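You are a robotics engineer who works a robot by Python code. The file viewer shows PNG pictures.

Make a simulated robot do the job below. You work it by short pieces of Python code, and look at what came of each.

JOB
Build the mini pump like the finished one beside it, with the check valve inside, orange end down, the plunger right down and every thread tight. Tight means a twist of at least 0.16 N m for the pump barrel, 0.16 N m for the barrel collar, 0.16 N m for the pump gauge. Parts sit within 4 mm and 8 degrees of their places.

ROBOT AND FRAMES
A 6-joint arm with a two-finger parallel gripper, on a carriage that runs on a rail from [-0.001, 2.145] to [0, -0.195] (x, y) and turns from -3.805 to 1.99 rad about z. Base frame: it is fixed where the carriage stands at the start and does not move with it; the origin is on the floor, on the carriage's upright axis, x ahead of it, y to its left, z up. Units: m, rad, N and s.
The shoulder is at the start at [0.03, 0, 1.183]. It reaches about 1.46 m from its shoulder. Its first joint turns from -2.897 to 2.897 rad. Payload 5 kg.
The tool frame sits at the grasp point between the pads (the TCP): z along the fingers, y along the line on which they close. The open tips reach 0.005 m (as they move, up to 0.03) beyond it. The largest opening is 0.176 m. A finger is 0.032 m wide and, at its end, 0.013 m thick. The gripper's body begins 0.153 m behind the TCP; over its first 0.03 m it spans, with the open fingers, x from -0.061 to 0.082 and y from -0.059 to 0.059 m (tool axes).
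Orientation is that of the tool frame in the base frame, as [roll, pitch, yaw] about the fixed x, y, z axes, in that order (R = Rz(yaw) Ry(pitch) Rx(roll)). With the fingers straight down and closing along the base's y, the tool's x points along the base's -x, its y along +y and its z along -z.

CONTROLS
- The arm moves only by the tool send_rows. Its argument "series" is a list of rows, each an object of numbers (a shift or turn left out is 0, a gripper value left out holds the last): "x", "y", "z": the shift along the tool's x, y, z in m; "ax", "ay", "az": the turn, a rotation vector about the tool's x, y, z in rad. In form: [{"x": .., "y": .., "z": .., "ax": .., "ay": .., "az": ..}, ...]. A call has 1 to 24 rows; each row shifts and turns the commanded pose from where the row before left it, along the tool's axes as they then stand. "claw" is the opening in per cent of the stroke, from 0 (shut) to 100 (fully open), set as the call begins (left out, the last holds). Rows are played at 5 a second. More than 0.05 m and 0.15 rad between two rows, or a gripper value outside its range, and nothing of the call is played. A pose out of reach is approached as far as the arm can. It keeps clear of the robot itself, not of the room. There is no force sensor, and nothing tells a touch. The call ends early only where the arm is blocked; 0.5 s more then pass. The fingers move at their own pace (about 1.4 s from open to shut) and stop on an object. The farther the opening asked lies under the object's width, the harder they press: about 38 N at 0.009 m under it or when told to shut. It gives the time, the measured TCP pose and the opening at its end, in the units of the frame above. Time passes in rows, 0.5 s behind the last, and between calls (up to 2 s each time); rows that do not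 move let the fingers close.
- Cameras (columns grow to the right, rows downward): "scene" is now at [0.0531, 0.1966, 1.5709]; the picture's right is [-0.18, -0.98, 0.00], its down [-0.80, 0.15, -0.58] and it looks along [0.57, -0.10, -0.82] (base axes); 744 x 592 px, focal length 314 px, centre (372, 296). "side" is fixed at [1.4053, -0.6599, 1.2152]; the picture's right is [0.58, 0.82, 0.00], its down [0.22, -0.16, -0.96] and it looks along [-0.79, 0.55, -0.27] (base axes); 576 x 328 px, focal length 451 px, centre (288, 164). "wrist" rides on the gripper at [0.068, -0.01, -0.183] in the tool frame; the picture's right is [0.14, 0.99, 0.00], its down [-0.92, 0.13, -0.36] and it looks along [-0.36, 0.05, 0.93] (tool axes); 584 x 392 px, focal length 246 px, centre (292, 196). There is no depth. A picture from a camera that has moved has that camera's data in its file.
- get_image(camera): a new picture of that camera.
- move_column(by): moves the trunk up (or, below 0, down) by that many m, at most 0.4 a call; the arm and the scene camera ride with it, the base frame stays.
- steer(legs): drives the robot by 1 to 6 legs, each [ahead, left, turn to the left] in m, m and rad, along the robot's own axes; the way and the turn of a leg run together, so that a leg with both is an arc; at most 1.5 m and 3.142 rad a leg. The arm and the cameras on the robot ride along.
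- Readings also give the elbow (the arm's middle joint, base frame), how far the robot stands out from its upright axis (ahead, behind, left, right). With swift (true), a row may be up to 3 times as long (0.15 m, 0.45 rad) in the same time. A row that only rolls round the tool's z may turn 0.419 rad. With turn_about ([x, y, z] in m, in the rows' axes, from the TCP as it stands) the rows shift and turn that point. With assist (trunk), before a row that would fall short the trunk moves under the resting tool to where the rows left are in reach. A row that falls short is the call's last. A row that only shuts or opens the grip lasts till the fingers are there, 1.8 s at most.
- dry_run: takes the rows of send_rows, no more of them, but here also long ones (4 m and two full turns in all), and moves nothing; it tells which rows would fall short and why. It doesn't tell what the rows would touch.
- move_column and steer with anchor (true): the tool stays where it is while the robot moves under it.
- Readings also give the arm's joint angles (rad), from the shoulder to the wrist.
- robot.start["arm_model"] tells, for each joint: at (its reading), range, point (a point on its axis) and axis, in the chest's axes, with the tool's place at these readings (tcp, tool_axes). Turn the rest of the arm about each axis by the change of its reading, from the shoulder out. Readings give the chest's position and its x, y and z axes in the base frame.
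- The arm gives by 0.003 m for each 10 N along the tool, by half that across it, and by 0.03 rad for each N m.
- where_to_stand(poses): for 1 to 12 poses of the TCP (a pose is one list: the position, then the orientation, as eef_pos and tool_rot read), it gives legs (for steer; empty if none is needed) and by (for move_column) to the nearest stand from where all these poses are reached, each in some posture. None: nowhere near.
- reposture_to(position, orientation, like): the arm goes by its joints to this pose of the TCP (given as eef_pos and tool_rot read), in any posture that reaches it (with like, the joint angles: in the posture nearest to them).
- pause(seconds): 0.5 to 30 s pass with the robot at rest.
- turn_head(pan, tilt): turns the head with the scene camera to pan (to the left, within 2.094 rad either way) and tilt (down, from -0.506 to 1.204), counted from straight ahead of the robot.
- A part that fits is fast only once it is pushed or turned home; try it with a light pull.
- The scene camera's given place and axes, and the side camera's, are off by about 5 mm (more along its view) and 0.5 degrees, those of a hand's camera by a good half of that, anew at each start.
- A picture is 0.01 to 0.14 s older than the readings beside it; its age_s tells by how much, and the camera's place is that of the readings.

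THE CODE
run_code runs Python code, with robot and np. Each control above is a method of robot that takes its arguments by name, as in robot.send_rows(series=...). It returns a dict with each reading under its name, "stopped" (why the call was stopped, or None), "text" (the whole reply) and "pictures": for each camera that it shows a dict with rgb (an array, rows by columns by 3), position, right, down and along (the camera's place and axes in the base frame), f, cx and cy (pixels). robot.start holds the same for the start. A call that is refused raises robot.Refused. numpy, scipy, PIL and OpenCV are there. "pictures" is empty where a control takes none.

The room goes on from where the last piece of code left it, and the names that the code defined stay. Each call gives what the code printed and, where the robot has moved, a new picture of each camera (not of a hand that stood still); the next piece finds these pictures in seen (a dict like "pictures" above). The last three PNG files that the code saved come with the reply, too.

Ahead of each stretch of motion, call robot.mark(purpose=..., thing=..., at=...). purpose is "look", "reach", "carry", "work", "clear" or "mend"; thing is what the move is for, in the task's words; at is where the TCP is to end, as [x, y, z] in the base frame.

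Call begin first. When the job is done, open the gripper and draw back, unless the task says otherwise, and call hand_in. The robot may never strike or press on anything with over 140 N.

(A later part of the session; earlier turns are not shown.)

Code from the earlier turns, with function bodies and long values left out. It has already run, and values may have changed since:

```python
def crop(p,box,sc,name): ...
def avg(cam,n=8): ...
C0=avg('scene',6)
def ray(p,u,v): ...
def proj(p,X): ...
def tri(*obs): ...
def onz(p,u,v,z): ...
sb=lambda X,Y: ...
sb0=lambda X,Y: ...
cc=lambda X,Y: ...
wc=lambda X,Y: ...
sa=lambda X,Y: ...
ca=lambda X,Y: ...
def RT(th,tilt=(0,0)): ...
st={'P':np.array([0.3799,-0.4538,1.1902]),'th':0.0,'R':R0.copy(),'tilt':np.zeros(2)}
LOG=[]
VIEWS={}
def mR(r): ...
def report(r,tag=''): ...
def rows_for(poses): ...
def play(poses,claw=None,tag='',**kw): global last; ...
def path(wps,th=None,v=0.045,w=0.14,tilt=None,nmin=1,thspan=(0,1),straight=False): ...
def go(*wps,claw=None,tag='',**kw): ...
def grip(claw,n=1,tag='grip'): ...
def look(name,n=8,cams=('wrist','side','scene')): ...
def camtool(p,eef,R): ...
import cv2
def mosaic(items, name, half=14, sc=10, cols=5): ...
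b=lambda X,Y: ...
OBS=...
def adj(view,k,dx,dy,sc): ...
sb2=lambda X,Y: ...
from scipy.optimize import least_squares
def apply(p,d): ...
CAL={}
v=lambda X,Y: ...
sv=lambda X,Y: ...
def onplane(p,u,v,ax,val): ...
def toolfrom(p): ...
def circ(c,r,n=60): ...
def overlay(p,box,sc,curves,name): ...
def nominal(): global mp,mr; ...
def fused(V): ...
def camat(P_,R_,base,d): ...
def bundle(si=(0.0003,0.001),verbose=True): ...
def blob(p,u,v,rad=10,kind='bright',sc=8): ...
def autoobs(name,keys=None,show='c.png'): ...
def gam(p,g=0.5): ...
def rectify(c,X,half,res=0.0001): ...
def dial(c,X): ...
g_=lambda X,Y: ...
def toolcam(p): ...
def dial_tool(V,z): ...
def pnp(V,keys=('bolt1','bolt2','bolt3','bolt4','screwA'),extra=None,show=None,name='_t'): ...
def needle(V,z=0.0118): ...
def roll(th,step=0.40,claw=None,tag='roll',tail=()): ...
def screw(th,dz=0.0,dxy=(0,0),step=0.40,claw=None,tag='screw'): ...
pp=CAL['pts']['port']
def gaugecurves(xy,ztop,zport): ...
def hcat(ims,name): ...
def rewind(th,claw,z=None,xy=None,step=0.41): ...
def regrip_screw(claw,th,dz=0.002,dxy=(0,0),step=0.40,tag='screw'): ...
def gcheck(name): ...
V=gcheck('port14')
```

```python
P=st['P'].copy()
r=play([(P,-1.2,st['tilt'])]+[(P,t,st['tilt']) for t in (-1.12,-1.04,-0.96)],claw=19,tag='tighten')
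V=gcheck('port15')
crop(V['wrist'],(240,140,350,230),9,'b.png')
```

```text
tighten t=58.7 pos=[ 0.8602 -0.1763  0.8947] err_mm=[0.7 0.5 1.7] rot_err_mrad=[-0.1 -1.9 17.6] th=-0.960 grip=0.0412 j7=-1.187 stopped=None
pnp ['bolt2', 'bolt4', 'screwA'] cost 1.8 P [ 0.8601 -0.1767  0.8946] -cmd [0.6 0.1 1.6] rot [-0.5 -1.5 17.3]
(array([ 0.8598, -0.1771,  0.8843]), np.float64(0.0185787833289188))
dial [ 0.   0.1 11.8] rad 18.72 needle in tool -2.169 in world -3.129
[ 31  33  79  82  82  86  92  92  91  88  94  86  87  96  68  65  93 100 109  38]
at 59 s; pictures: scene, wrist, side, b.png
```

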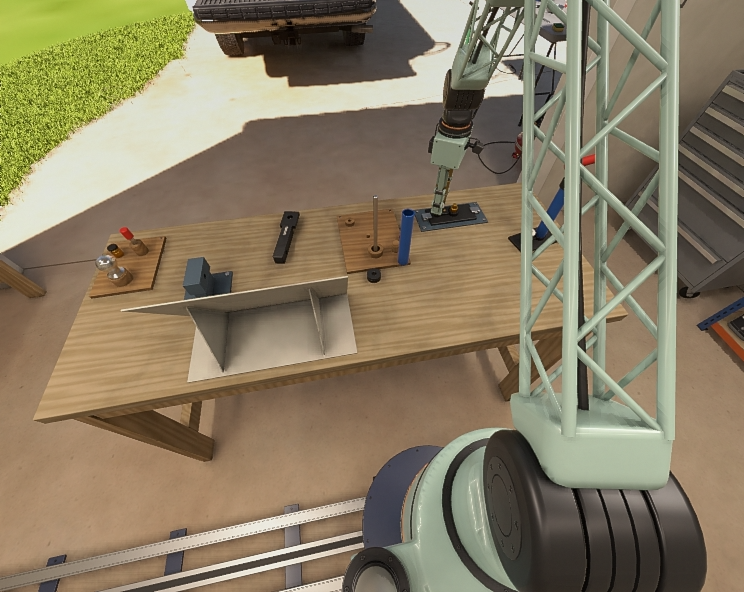

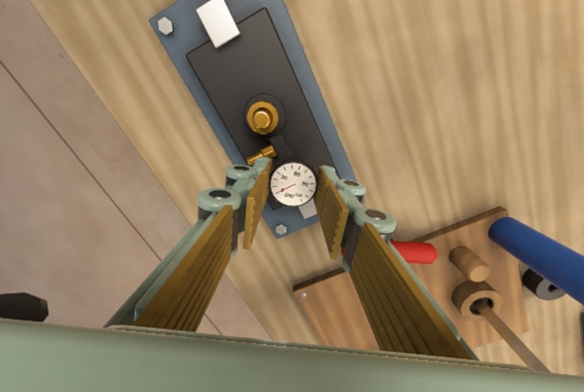

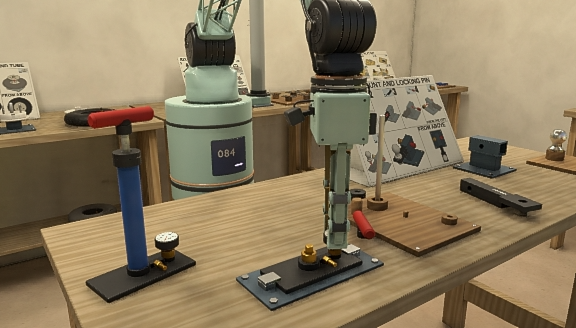

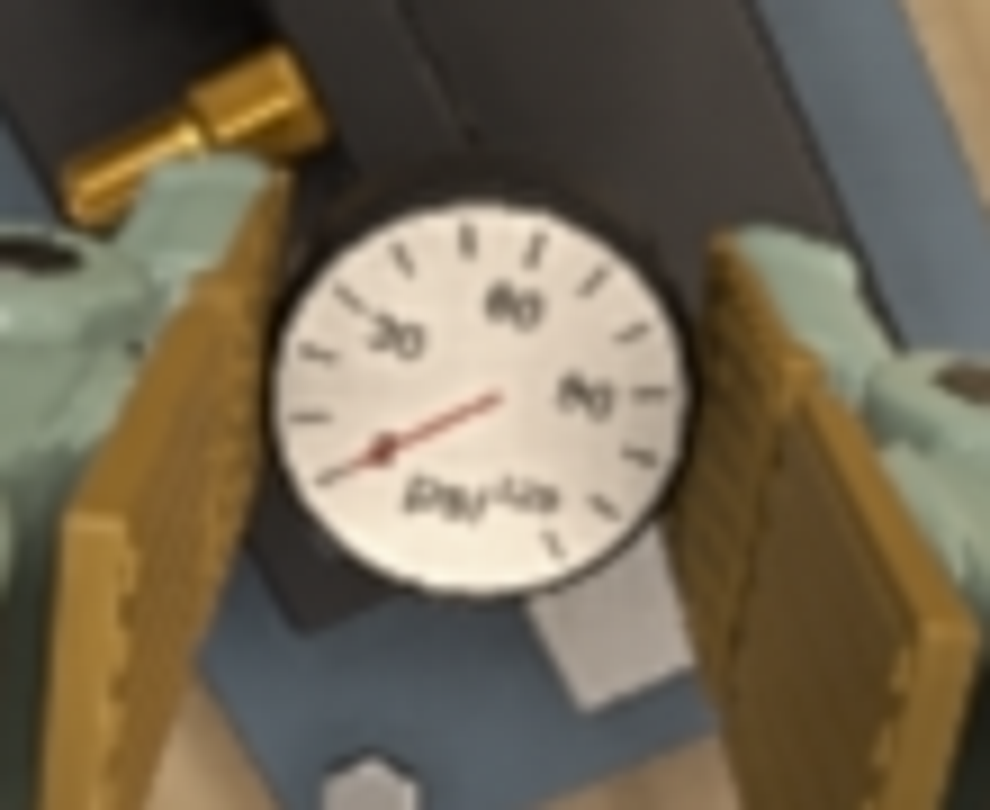

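```python
from scipy.ndimage import map_coordinates
def blueness(rgb):
    a=rgb.astype(float);return (a[...,2]-a[...,0])/(a.sum(-1)+30)
def sil(c,A,u,r):
    # two silhouette points of a cylinder with axis point A, direction u
    w=c['position']-A;w=w-u*(w@u);d=np.linalg.norm(w);w=w/d;n=np.cross(u,w);s_=np.sqrt(1-(r/d)**2)
    return [A+r*(w*r/d+sg*n*s_) for sg in(-1,1)]
def edges(c,A0,A1,r,feat,n=25,span=3.0,minc=0.08):
    u=(A1-A0)/np.linalg.norm(A1-A0);F=feat(c['rgb']);out=[]
    for t in np.linspace(0,1,n):
        A=A0+t*(A1-A0)
        for S in sil(c,A,u,r):
            q=proj(c,S);tg=proj(c,S+u*.002)-q;tg/=np.linalg.norm(tg);nn=np.array([-tg[1],tg[0]])
            if nn@(q-proj(c,A))<0:nn=-nn
            if not(4<q[0]<F.shape[1]-4 and 4<q[1]<F.shape[0]-4):continue
            ss=np.arange(-span,span+.01,.1);pr=map_coordinates(F,[q[1]+nn[1]*ss-.5,q[0]+nn[0]*ss-.5],order=1)
            a_,b_=pr[:5].mean(),pr[-5:].mean()
            if a_-b_<minc:continue
            h=(a_+b_)/2;k=np.where((pr[:-1]>=h)&(pr[1:]<h))[0]
            if len(k)!=1:continue
            k=k[0];out.append(q+nn*(ss[k]+.1*(pr[k]-h)/(pr[k]-pr[k+1])))
    return np.array(out)
def fitcyl(cams,A0,A1,r,feat,it=2,prior=None,verbose=True,**kw):
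    A0=np.array(A0,float);A1=np.array(A1,float)
    for _ in range(it):
        E=[edges(c,A0,A1,r,feat,**kw) for c in cams]
        def f(x):
            a0=np.r_[x[:2],A0[2]];a1=np.r_[x[2:4],A1[2]];u=(a1-a0)/np.linalg.norm(a1-a0);res=[]
            for i,(c,e) in enumerate(zip(cams,E)):
                if not len(e):continue
                d=c['along']+np.outer((e[:,0]-c['cx'])/c['f'],c['right'])+np.outer((e[:,1]-c['cy'])/c['f'],c['down'])
                nn=np.cross(d,u);nn/=np.linalg.norm(nn,axis=1)[:,None];dep=((a0+a1)/2-c['position'])@c['along']
                res.append((np.abs(nn@(a0-c['position']))-x[4+i])*c['f']/dep/.4)
            res.append((x[4:]-r)/.002)
            if prior is not None:res.append(prior(x))
            return np.concatenate(res)
        so=least_squares(f,np.r_[A0[:2],A1[:2],[r]*len(cams)],x_scale=1e-3,loss='soft_l1')
        A0=np.r_[so.x[:2],A0[2]];A1=np.r_[so.x[2:4],A1[2]]
    if verbose:print('cyl',A0,A1,'r',np.round(so.x[4:]*1000,1),'n',[len(e) for e in E],'cost',round(so.cost,1))
    return A0,A1,so.x[4:],E
def tbright(rgb):
    a=rgb.astype(float);return (a[...,2]-a[...,0])/255
S0c=CAL['cams']['side'];C0c=CAL['cams']['scene']
for cams in ([S0c,C0c],[S0c,C0c,VIEWS['port14']['cam'],VIEWS['port15']['cam']],[VIEWS[k]['cam'] for k in('port10','port14','port15','port12')]):
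    A0,A1,rr,E=fitcyl(cams,[0.678,-0.011,0.845],[0.678,-0.011,1.015],0.0165,tbright)
fitcyl([S0c,C0c],[0.703,-0.474,0.86],[0.703,-0.474,1.01],0.0165,tbright,it=3)
overlay(VIEWS['port15']['cam'],(420,190,584,340),8,[circ([.678,-.011,.834],.0165),circ([.7292,.0654,.8543],.0135),circ([.6394,.0877,.8431],.02)],'a.png')
overlay(S0c,(320,110,400,220),10,[circ([.678,-.011,.834],.0165),circ([.678,-.011,1.0243],.0165),circ([.7284,.0665,1.048],.005,20),circ([.6394,.0877,.8431],.02)],'b.png')
```

```text
cyl [ 0.6774 -0.0112  0.845 ] [ 0.6774 -0.0105  1.015 ] r [15.9 15.8] n [50, 50] cost 4.1
cyl [ 0.6794 -0.0121  0.845 ] [ 0.6786 -0.0112  1.015 ] r [15.9 15.8 15.9 16. ] n [50, 50, 29, 20] cost 15.3
cyl [ 0.68   -0.0132  0.845 ] [ 0.6803 -0.0129  1.015 ] r [15.9 15.8 15.9 16.1] n [5, 29, 20, 13] cost 6.5
cyl [ 0.7007 -0.4753  0.86  ] [ 0.701  -0.4752  1.01  ] r [16.2 15.7] n [50, 50] cost 7.0
at 59 s; pictures: a.png, b.png
```

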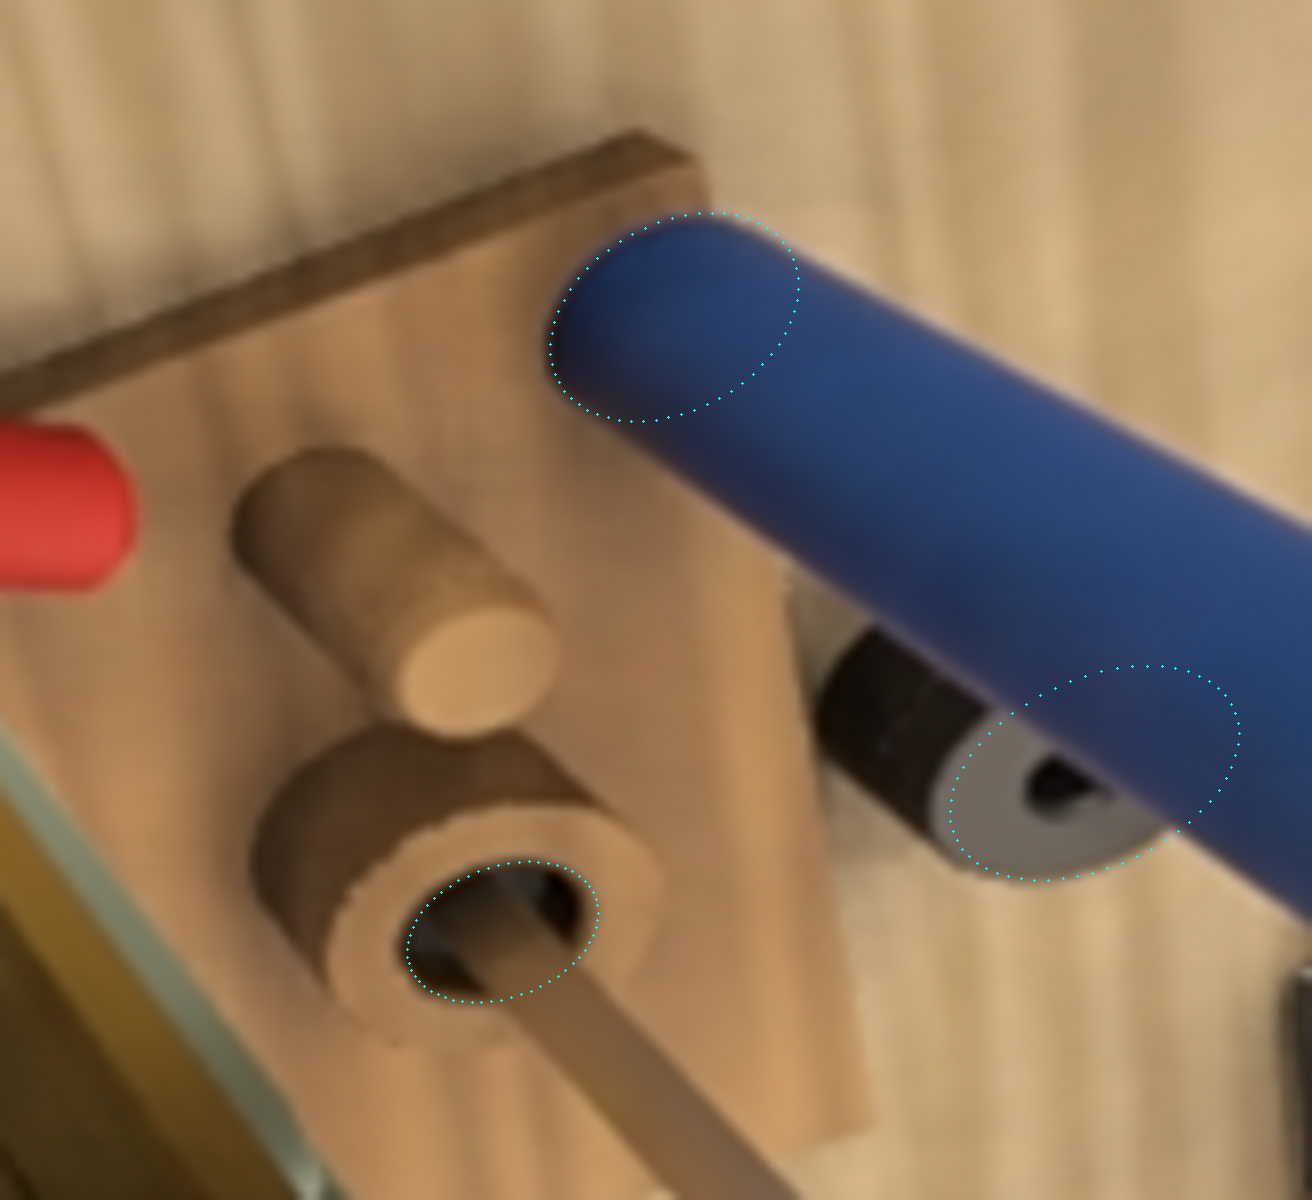

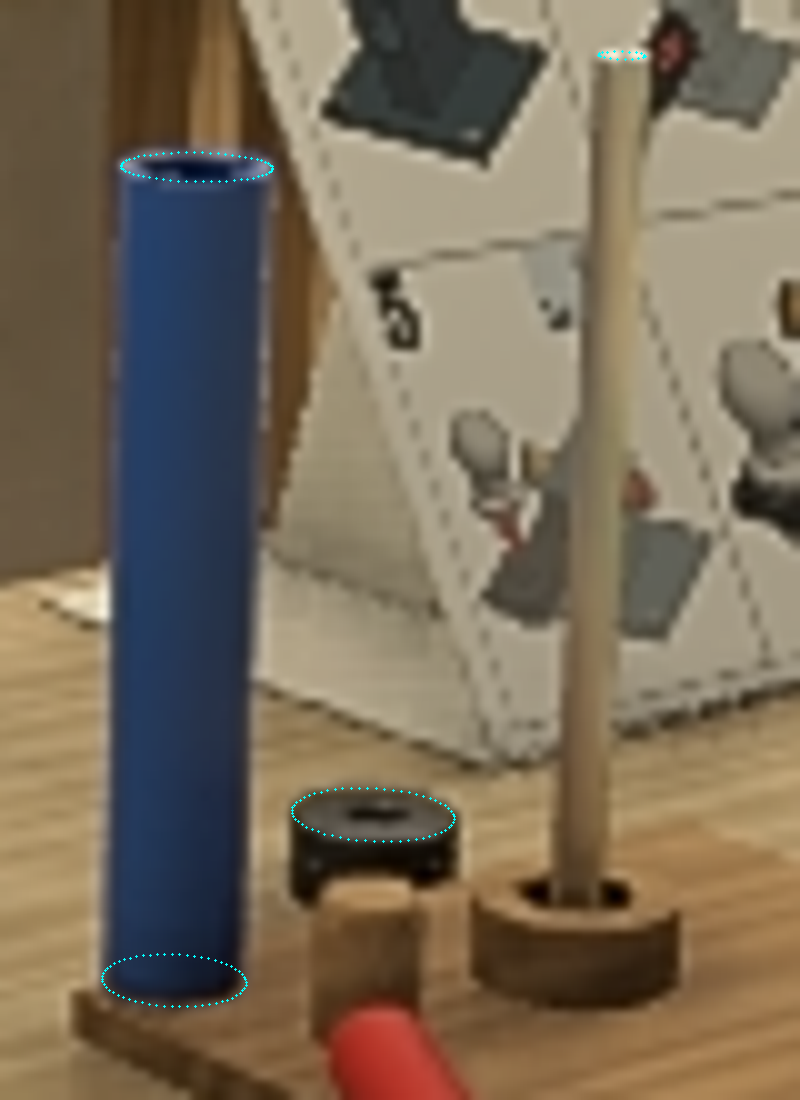

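```python
robot.mark(purpose='clear',thing='pump gauge',at=[0.859,-0.177,0.93])
r=grip(30.5,tag='open')
robot.mark(purpose='reach',thing='pump barrel',at=[0.679,-0.012,1.02])
r=go([0.857,-0.175,0.935],[0.79,-0.115,1.04],[0.70,-0.032,1.078],[0.679,-0.012,1.064],th=-1.95,thspan=(0.1,0.95),tag='over barrel')
V=look('bar1')
T=pnp(V,keys=('screwA','screwB','gholder','bolt3','bolt1'),show='b.png')
overlay(V['cam'],(230,100,360,240),8,[circ([.679,-.012,1.0243],.016),circ([.679,-.012,1.0243],.0135),circ([.679,-.012,.834],.016)],'a.png')
```

```text
open t=59.4 pos=[ 0.8587 -0.1763  0.8921] err_mm=[-0.8  0.5 -0.9] rot_err_mrad=[-0.4 -4.1 -0.4] th=-0.960 grip=0.0533 j7=-1.171 stopped=None
over barrel t=61.8 pos=[ 0.6776 -0.0111  1.0646] err_mm=[-1.4  0.9  0.6] rot_err_mrad=[-1.8 -3.5  0.6] th=-1.950 grip=0.0533 j7=-1.965 stopped=None
pnp ['gholder', 'bolt3'] cost 0.9 P [ 0.6779 -0.0115  1.0647] -cmd [-1.1  0.5  0.7] rot [-2.4 -4.   2.1]
at 62 s; pictures: scene, wrist, side, b.png, a.png
```

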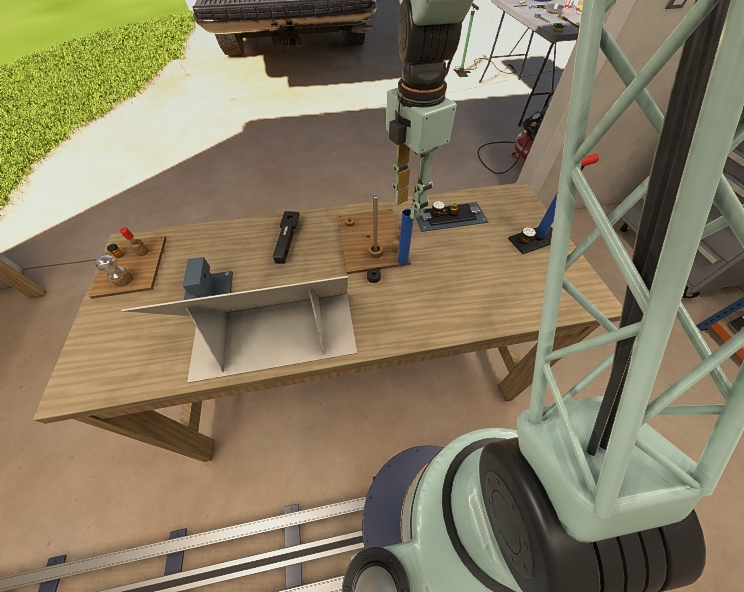

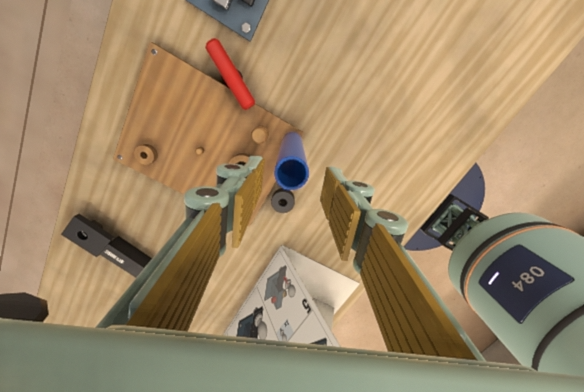

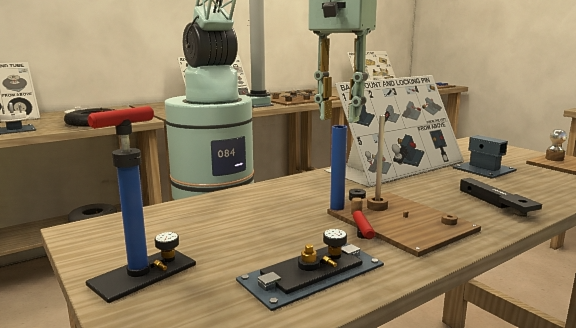

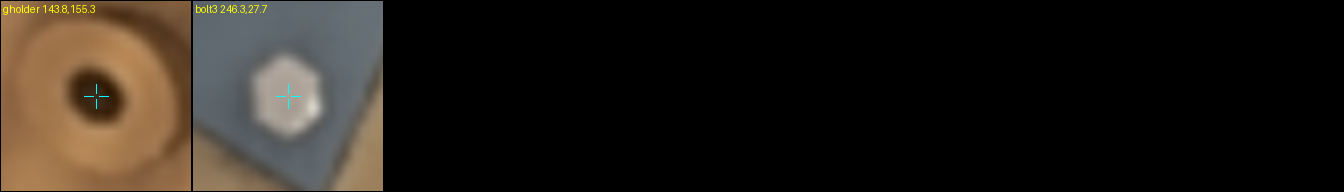

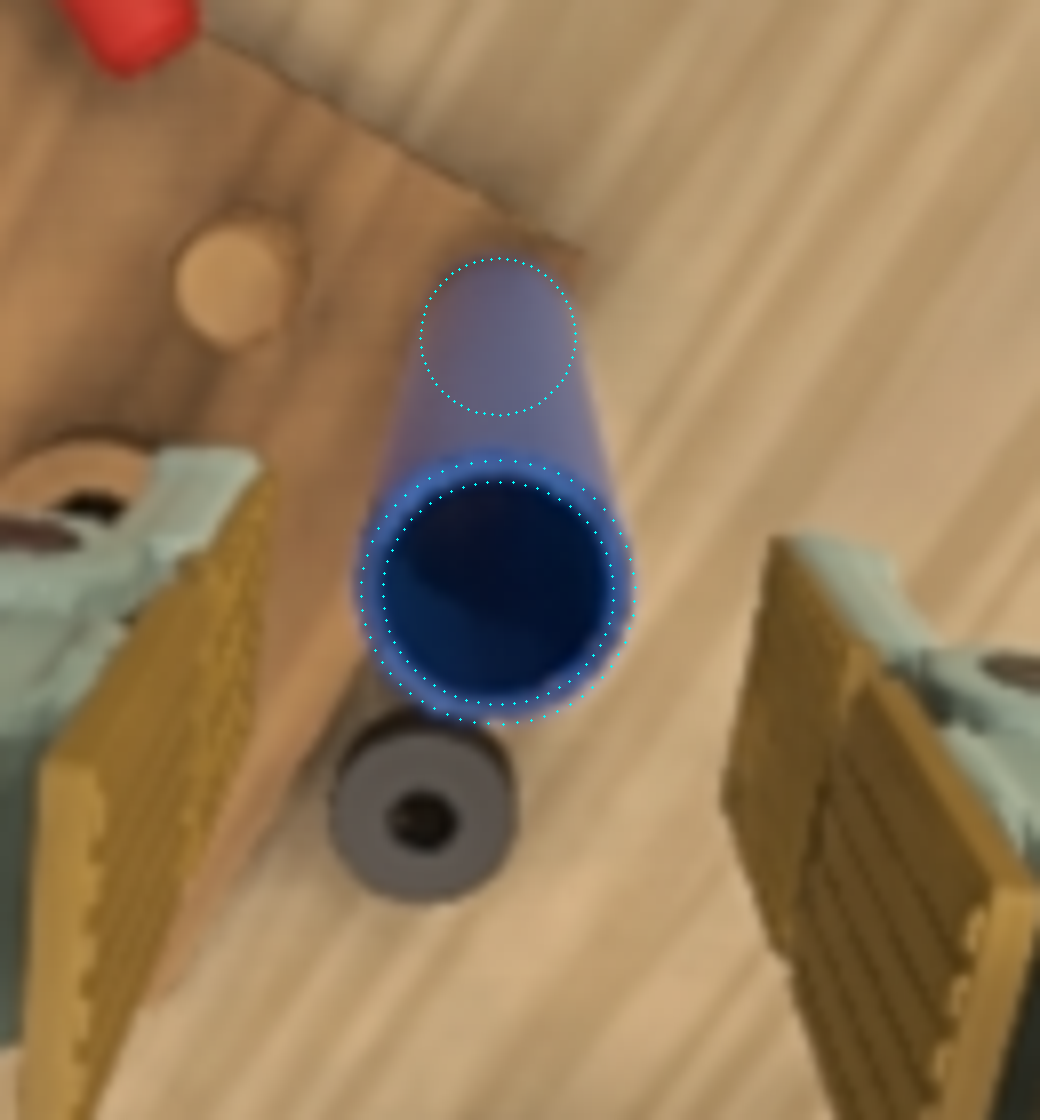

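```python
def ringfit(c,X,r,feat=lambda t:t[...,2],sign=1,span=0.0022,arc=None,verbose=True):
    X=np.array(X,float)
    for _ in range(2):
        t,xx,yy=rectify(c,X,r+span+.002);F=cv2.GaussianBlur(feat(t).astype(np.float32),(0,0),2);n=F.shape[0];pts=[]
        for a in np.linspace(0,2*np.pi,72,endpoint=False):
            if arc is not None and not arc(a):continue
            rs=np.arange(r-span,r+span,.00005);pr=map_coordinates(F,[n/2-.5+rs*np.sin(a)/1e-4,n/2-.5+rs*np.cos(a)/1e-4],order=1)
            g=np.gradient(pr)*sign;k=g.argmax()
            if 3<k<len(rs)-4:
                w=np.clip(g-0.5*g[k],0,None);w[np.abs(np.arange(len(g))-k)>20]=0
                if w.sum()>0:rk=(w*rs).sum()/w.sum();pts.append((rk*np.cos(a),rk*np.sin(a)))
        pts=np.array(pts);so=least_squares(lambda a:np.hypot(pts[:,0]-a[0],pts[:,1]-a[1])-a[2],[0,0,r],loss='cauchy',f_scale=0.00015,x_scale=1e-3)
        X[:2]+=so.x[:2];r=so.x[2]
    if verbose:print('ring',X,'r',round(r*1000,2),'n',len(pts),'mad',round(np.median(np.abs(so.fun))*1000,2))
    return X,r
Xb,_=ringfit(V['cam'],[.6797,-.0126,1.0243],.0133)
Xc,_=ringfit(V['cam'],[.640,.087,.8431],.007,span=.003)
ringfit(V['cam'],Xc,.02,span=.003,feat=lambda t:t[...,0])
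OBS['bar1']=dict(V['obs']);OBS['bar1']['barreltop']=tuple(proj(V['cam'],Xb));OBS['bar1']['collar']=tuple(proj(V['cam'],Xc))
for k in ('port4','port5','port10','port15'):OBS[k]=dict(VIEWS[k]['obs'])
sol=bundle((0.0006,0.0012))
T=CAL['T']['bar1'];print('barrel in tool',T[1].T@(CAL['pts']['barreltop']-T[0]))
```

```text
ring [ 0.6799 -0.0124  1.0243] r 13.24 n 72 mad 0.1
ring [0.6411 0.0872 0.8431] r 7.24 n 72 mad 0.32
ring [0.6417 0.0862 0.8431] r 21.42 n 56 mad 0.28
cost 43.651299537701846 n 188 finger [ 0.0483 -0.3749  0.3076]
side [-0.4 -1.  -1.6 -2.4 -1.1  3.6] +- [1.4 2.5 1.5 2.3 1.6 1.3]
scene [-0.2 -1.7  5.8  1.2 -4.3  5. ] +- [2.1 2.7 2.5 2.3 1.9 1.5]
wrist [-1.7  1.5  3.3 -3.4  3.7 -3. ] +- [0.3 0.8 1.9 1.2 0.9 1.1]
base1 [-0.7 -0.1  0.2 -0.4 -0.1  0.1] [ 0.8685 -0.1899  0.9408] [0.2 4.3 4. ]
valve1 [-0.8  0.5  0.7  0.2  0.5 -0.4] [0.9432 0.0028 0.8972] [-4.9  5.6  1.2]
start [ 0.1  0.4  0.2  0.3 -0.3  1.1] [ 0.38   -0.4533  1.1904] [ 0.6 -0.5  0.1]
valve2 [ 0.3  0.6 -0.3  0.1 -0.2 -0.2] [0.9463 0.0043 0.8652] [-0.2  2.6  1.8]
boss1 [ 0.7 -0.5 -0.1 -0.2 -0.1 -1.1] [ 0.8585 -0.235   0.9132] [1.2 2.  1.7]
boss3 [ 0.5  0.1 -0.1  0.4 -0.  -1.1] [ 0.8593 -0.2335  0.8919] [-3.4 -2.3  1.7]
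gauge1 [ 0.3 -0.3 -0.  -0.1 -0.  -0.1] [0.9532 0.1472 0.8952] [-2.3 -1.1  3.4]
port1 [-0.4 -0.3 -0.   0.1  0.2 -0.5] [ 0.8587 -0.1745  0.9071] [-0.6 -0.6  2.6]
bar1 [-0.1 -0.1  0.2 -0.3 -0.2  0.5] [ 0.6778 -0.0113  1.0648] [-1.9 -4.2  1.5]
port4 [-0.2 -0.  -0.3 -0.1  0.1  0.1] [ 0.8601 -0.1763  0.8973] [-6.4 -6.2 -0.3]
port5 [ 0.1 -0.6 -0.3 -0.2 -0.1  1.6] [ 0.8595 -0.1761  0.8966] [-1.2  1.8  1.7]
port10 [-0.2 -0.1 -0.5  0.1  0.1  0.3] [ 0.8609 -0.1762  0.8956] [ 3.9 -8.6  0.2]
port15 [ 0.4  0.3  0.3  0.2 -0.2 -0. ] [ 0.8601 -0.1766  0.8947] [-0.3 -1.7 16.5]
barreltop [ 0.6797 -0.0121  1.0235] {}
bc [ 0.9285 -0.0334  0.8336] {'base1': [0.3, 0.7], 'side': [-0.3, 0.5]}
bolt1 [ 0.8169 -0.3348  0.8309] {}
bolt2 [ 0.9028 -0.3348  0.8308] {}
bolt3 [ 0.8167 -0.1188  0.8311] {}
bolt4 [ 0.9025 -0.1188  0.831 ] {'scene': [0.0, -0.6]}
boss [ 0.8595 -0.2342  0.8628] {}
collar [0.6407 0.0874 0.8422] {}
fc1 [ 0.9144 -0.3461  0.8268] {}
fc2 [ 0.8056 -0.3461  0.8257] {}
fc3 [ 0.9138 -0.1072  0.8259] {}
fc4 [ 0.805  -0.1073  0.8254] {}
fgauge [ 0.6882 -0.4177  0.8757] {}
gauge [0.9527 0.147  0.8544] {}
gholder [0.8795 0.1258 0.8469] {}
holder [0.7299 0.0652 0.8536] {}
peg [0.8042 0.0757 0.8438] {}
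port [ 0.8592 -0.1763  0.8572] {}
rodtop [0.7294 0.0658 1.0472] {}
screwA [ 0.9191 -0.0242  0.8334] {}
screwB [0.9191 0.1557 0.8337] {'scene': [-0.1, 0.5]}
valve [0.9464 0.0047 0.8467] {}
barrel in tool [ 0.0013 -0.0013  0.0413]
at 62 s; pictures: none, as the robot has not moved
```

```python
r=go([0.6801,-0.0123,1.045],[0.6801,-0.0123,1.0185],v=0.015,claw=25,tag='down')
V=look('bar2',n=6)
zt=fused(V)[0][2]-CAL['pts']['barreltop'][2];print(zt)
tc=toolcam(V['wrist']);Xt,_=ringfit(tc,[0,0,zt],.0133)
overlay(tc,(240,140,350,240),9,[circ(Xt,.0133),circ(Xt,.016)],'a.png')
```

```text
down t=63.2 pos=[ 0.6802 -0.012   1.0202] err_mm=[0.1 0.3 1.7] rot_err_mrad=[-0.2  0.6 -1.4] th=-1.950 grip=0.0442 j7=-1.969 stopped=None
-0.004439546688854268
ring [ 0.0001  0.0008 -0.0044] r 13.56 n 72 mad 0.13
at 63 s; pictures: scene, wrist, side, a.png
```

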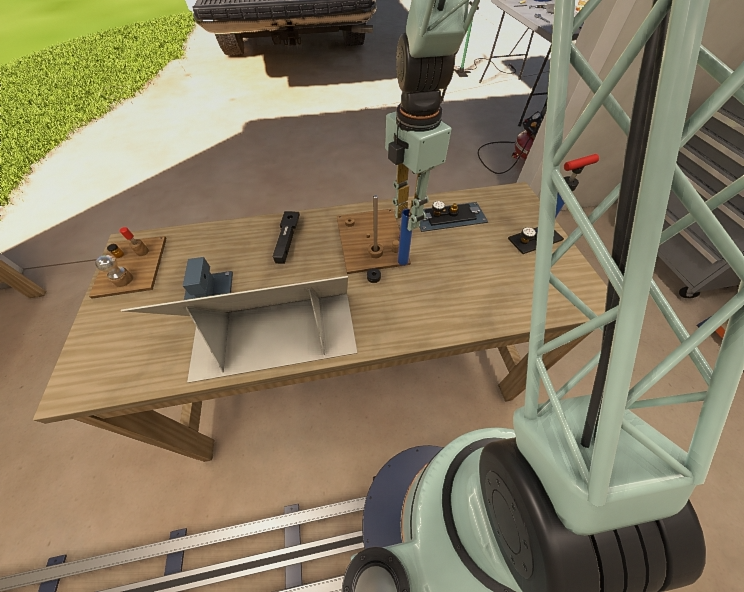

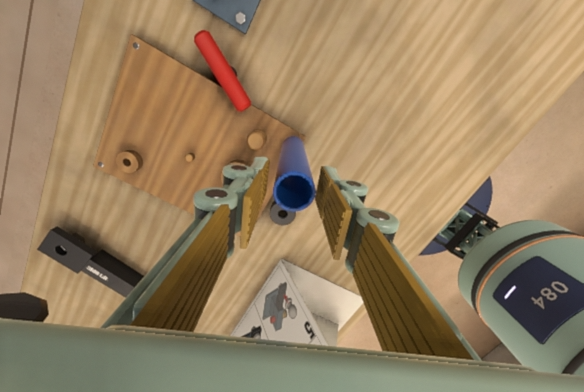

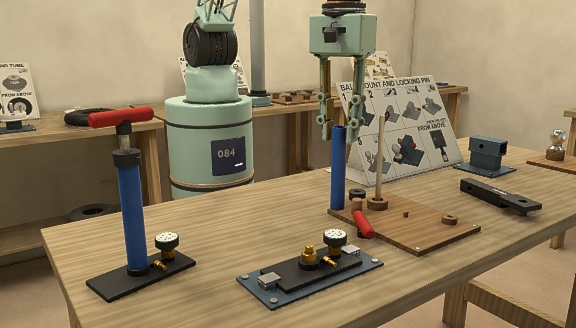

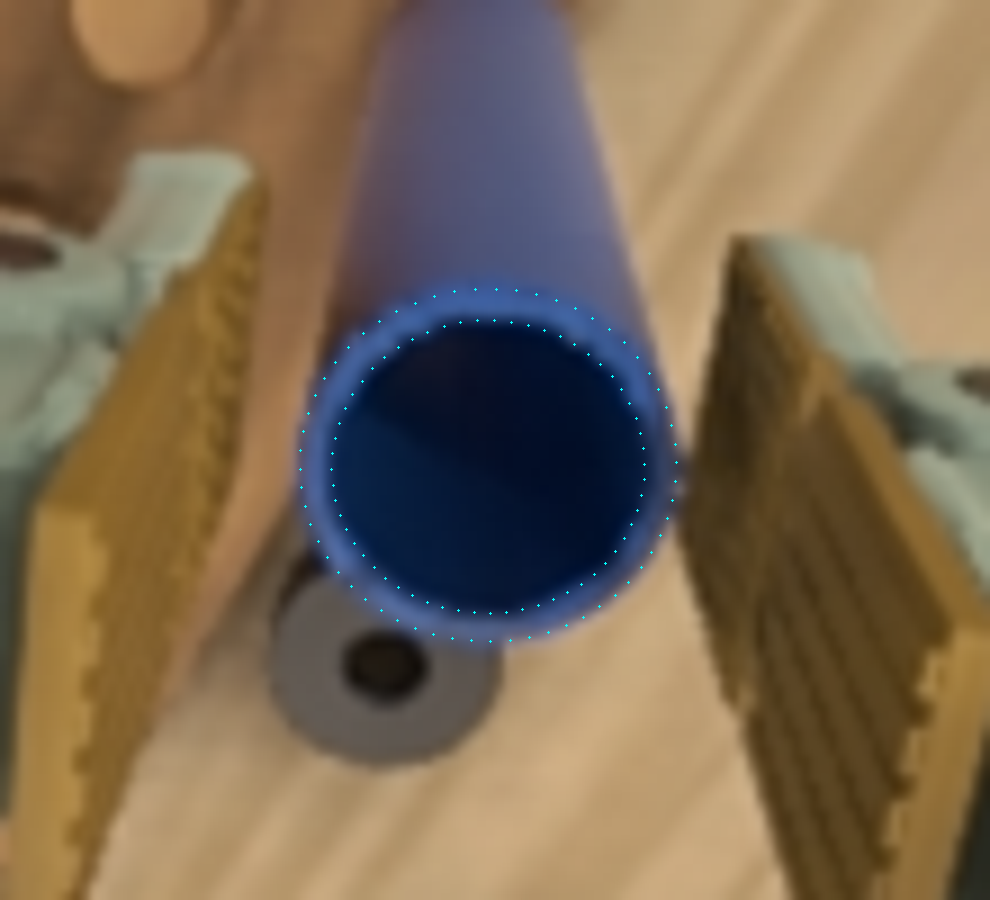

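```python
r=go([0.6796,-0.0125,1.0185],claw=14,nmin=1,tag='close')
r=grip(14,tag='hold') if abs(last['grip_width']-0.032)>0.002 else r
V=look('bar3',n=6)
tc=toolcam(V['wrist']);Xt,_=ringfit(tc,[0,0,zt],.0133)
bp=CAL['pts']['boss']
if 0.029<last['grip_width']<0.034:
    robot.mark(purpose='carry',thing='pump barrel',at=[bp[0],bp[1],1.042])
    r=go([0.680,-0.018,1.06],[0.76,-0.15,1.11],[0.852,-0.234,1.10],[bp[0],bp[1],1.075],[bp[0],bp[1],1.0535],th=-2.66,thspan=(0.1,0.85),v=0.04,tag='over boss')
    V=look('bar4');T=pnp(V,show='c.png')
    tc=toolcam(V['wrist']);Xt,_=ringfit(tc,[0,0,zt],.0133)
    Sc=apply(V['side'],CAL['side'])
    overlay(gam(Sc,.8),(285,225,335,275),18,[circ(bp,.013,40),circ(bp+[0,0,.005],.016,40)],'a.png')
    overlay(gam(V['cam'],.8),(250,105,340,215),10,[circ(bp,.013,40),circ(bp+[0,0,.005],.016,40)],'b.png')
```

```text
close t=63.9 pos=[ 0.6801 -0.012   1.0201] err_mm=[0.5 0.5 1.6] rot_err_mrad=[ 0.2 -0.6 -1.4] th=-1.950 grip=0.0327 j7=-1.969 stopped=None
ring [-0.0002  0.0001 -0.0044] r 13.51 n 72 mad 0.16
over boss t=66.8 pos=[ 0.8593 -0.2326  1.0557] err_mm=[-0.2  1.6  2.2] rot_err_mrad=[-4.1 -2.3  1.6] th=-2.660 grip=0.0327 j7=-2.929 stopped=None
pnp ['bolt1', 'bolt2', 'bolt4', 'screwA'] cost 2.7 P [ 0.8594 -0.2331  1.0547] -cmd [-0.1  1.1  1.2] rot [-5.3 -1.9  1.6]
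ring [ 0.0001 -0.0001 -0.0044] r 13.21 n 71 mad 0.19
at 67 s; pictures: scene, wrist, side, c.png, a.png, b.png
```

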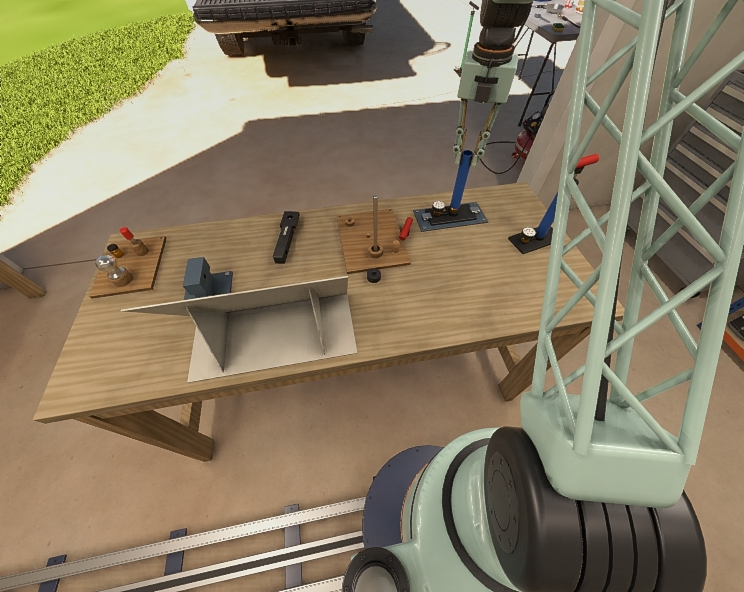

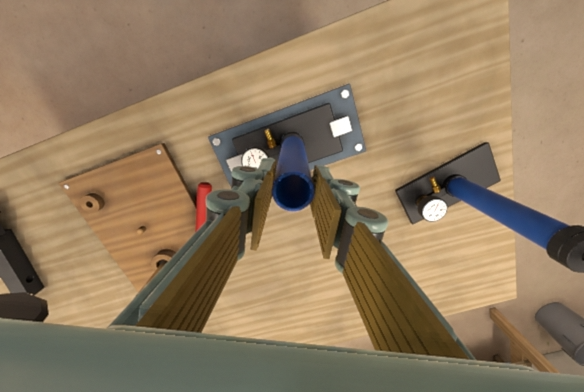

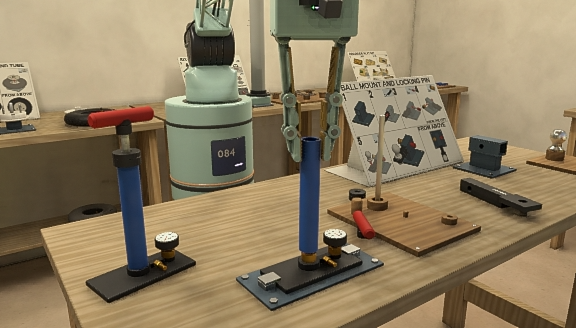

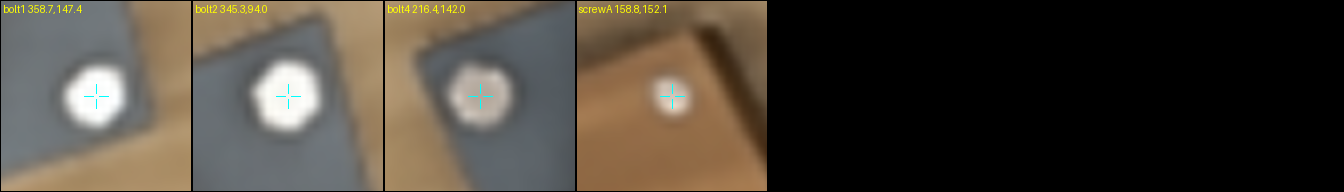

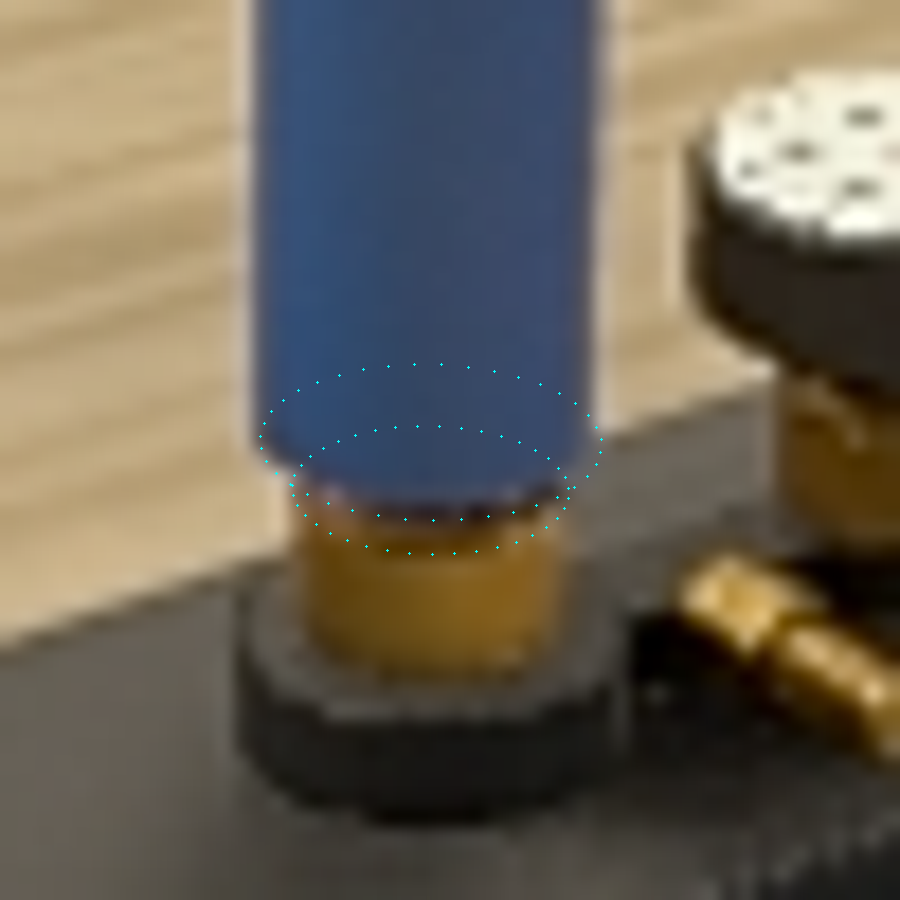

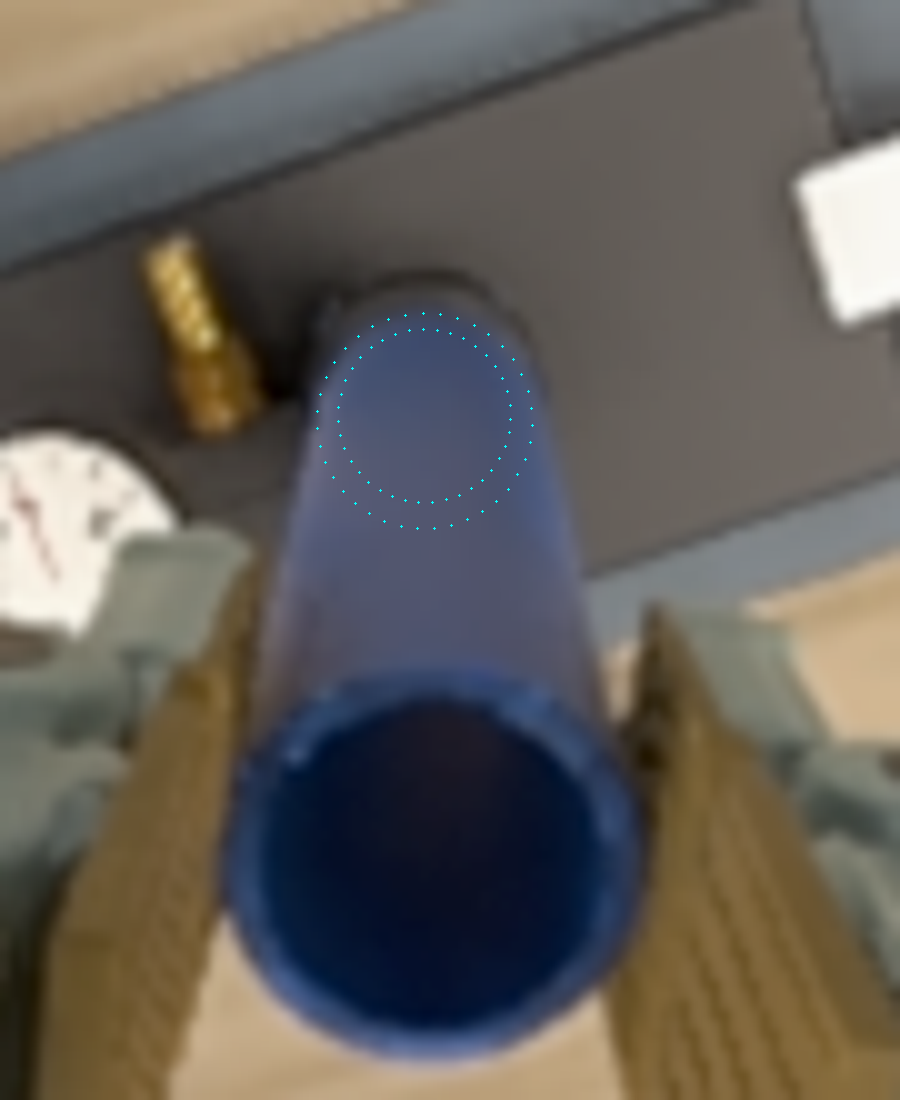

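```python
Cc=apply(V['scene'],CAL['scene']);print(V['scene']['position'],C0['position'])
zb=T[0][2]-0.1857
A0,A1,rr,E=fitcyl([Sc,Cc],[bp[0],bp[1],0.88],[bp[0],bp[1],1.02],0.016,tbright)
A0,A1,rr,E=fitcyl([Sc,Cc,V['cam']],[bp[0],bp[1],0.88],[bp[0],bp[1],1.02],0.016,tbright)
print('bottom by fit',A0+(A1-A0)*(zb-A0[2])/(A1[2]-A0[2]),'boss',bp)
print('by tool',T[0]+T[1]@np.array([0,0,0.1857]))
up=np.arctan2(*(V['cam']['position']-bp)[[1,0]])
Xbb,_=ringfit(V['cam'],[bp[0],bp[1],zb],.016,feat=lambda t:t[...,2]-t[...,0],sign=-1,span=.004,arc=lambda a:abs((a-up+np.pi)%(2*np.pi)-np.pi)<1.35)
print(Xbb[:2]+_*np.array([np.cos(up),np.sin(up)])-.016*np.array([np.cos(up),np.sin(up)]))
```

```text
[0.053  0.1966 1.5709] [0.0531 0.1966 1.5709]
cyl [ 0.8589 -0.2349  0.88  ] [ 0.8583 -0.2325  1.02  ] r [16.  15.3] n [50, 50] cost 3.9
cyl [ 0.8594 -0.235   0.88  ] [ 0.8577 -0.2323  1.02  ] r [16.  15.3 16.9] n [50, 50, 47] cost 8.2
bottom by fit [ 0.8595 -0.2352  0.869 ] boss [ 0.8595 -0.2342  0.8628]
by tool [ 0.8598 -0.2341  0.869 ]
ring [ 0.8584 -0.2343  0.869 ] r 17.22 n 31 mad 0.21
[ 0.8595 -0.2346]
at 67 s; pictures: none, as the robot has not moved
```

```python
def bcheck(name,n=6):
    V=look(name,n=n);T=pnp(V);tc=toolcam(V['wrist']);Xt,_=ringfit(tc,[0,0,zt],.0133)
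    Sc=apply(V['side'],CAL['side']);Cc=apply(V['scene'],CAL['scene'])
    fitcyl([Sc,Cc],[bp[0],bp[1],0.875],[bp[0],bp[1],1.0],0.016,tbright)
    overlay(gam(Sc,.8),(285,225,335,275),16,[circ(bp,.016,40),circ([bp[0],bp[1],.849],.016,40)],'a.png');return V
r=go([0.8595,-0.2339,1.050],[0.8595,-0.2339,1.0425],v=0.003,tag='onto boss')
V=bcheck('bar5')
```

```text
onto boss t=68.3 pos=[ 0.8587 -0.2331  1.042 ] err_mm=[-0.8  0.8 -0.5] rot_err_mrad=[-3.2 -0.6 -0.4] th=-2.660 grip=0.0327 j7=-2.93 stopped=None
pnp ['bolt1', 'bolt2', 'bolt4', 'screwA'] cost 1.4 P [ 0.8592 -0.2329  1.0419] -cmd [-0.3  1.  -0.6] rot [-3.5 -0.5 -0. ]
ring [-0.     -0.     -0.0044] r 13.18 n 72 mad 0.17
cyl [ 0.858  -0.2337  0.875 ] [ 0.8573 -0.232   1.    ] r [16.  15.4] n [50, 50] cost 2.1
at 68 s; pictures: scene, wrist, side, a.png
```

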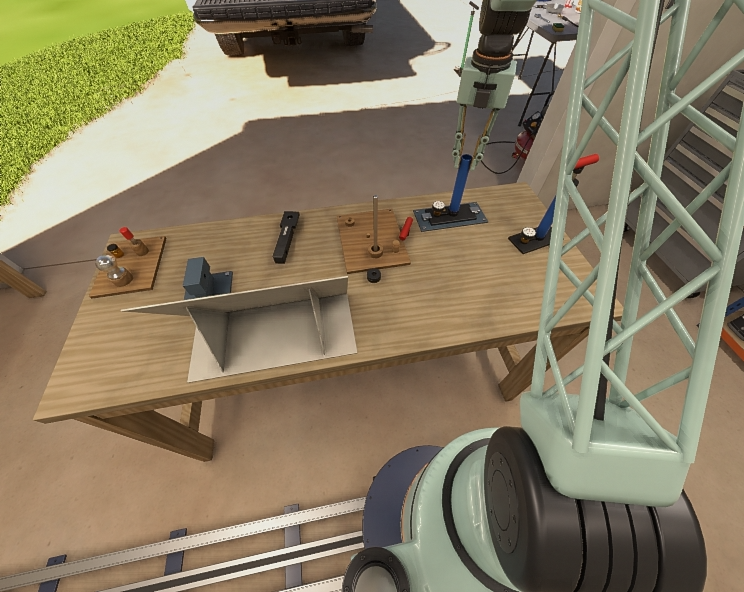

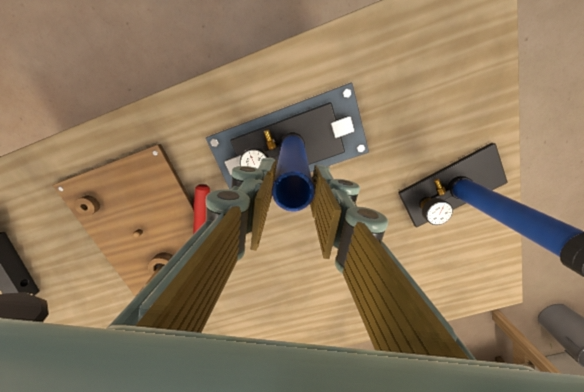

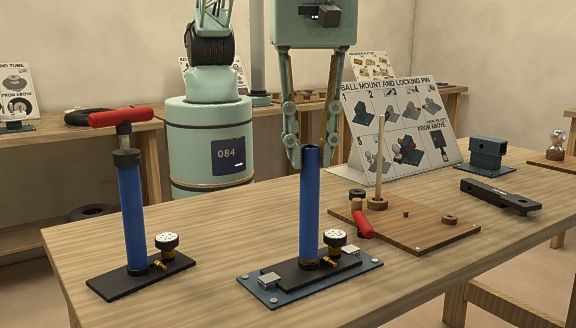

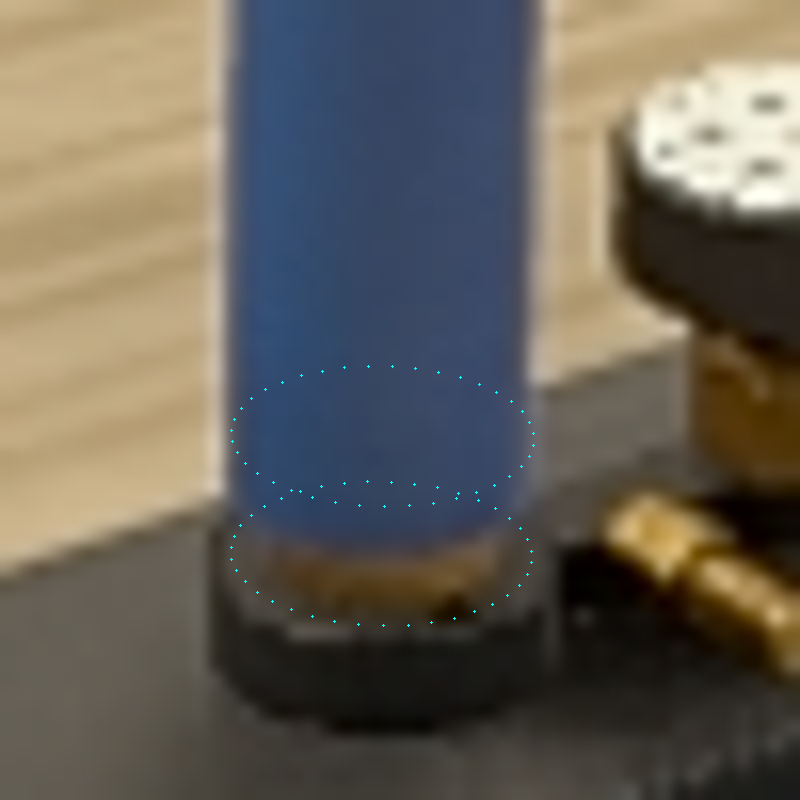

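```python
r=go([0.8596,-0.2346,1.0380],v=0.002,tag='seat')
V=bcheck('bar6')
```

```text
seat t=69.2 pos=[ 0.8599 -0.2339  1.0386] err_mm=[0.3 0.7 0.6] rot_err_mrad=[-2.3 -1.  -0.4] th=-2.660 grip=0.0327 j7=-2.932 stopped=None
pnp ['bolt1', 'bolt2', 'bolt4', 'screwA'] cost 0.6 P [ 0.86   -0.2341  1.0394] -cmd [0.4 0.5 1.4] rot [-2.4 -0.8  0.1]
ring [ 0.0006  0.     -0.0044] r 13.22 n 68 mad 0.16
cyl [ 0.8588 -0.2337  0.875 ] [ 0.858 -0.233  1.   ] r [16.  15.3] n [50, 50] cost 2.0
at 69 s; pictures: scene, wrist, side, a.png
```

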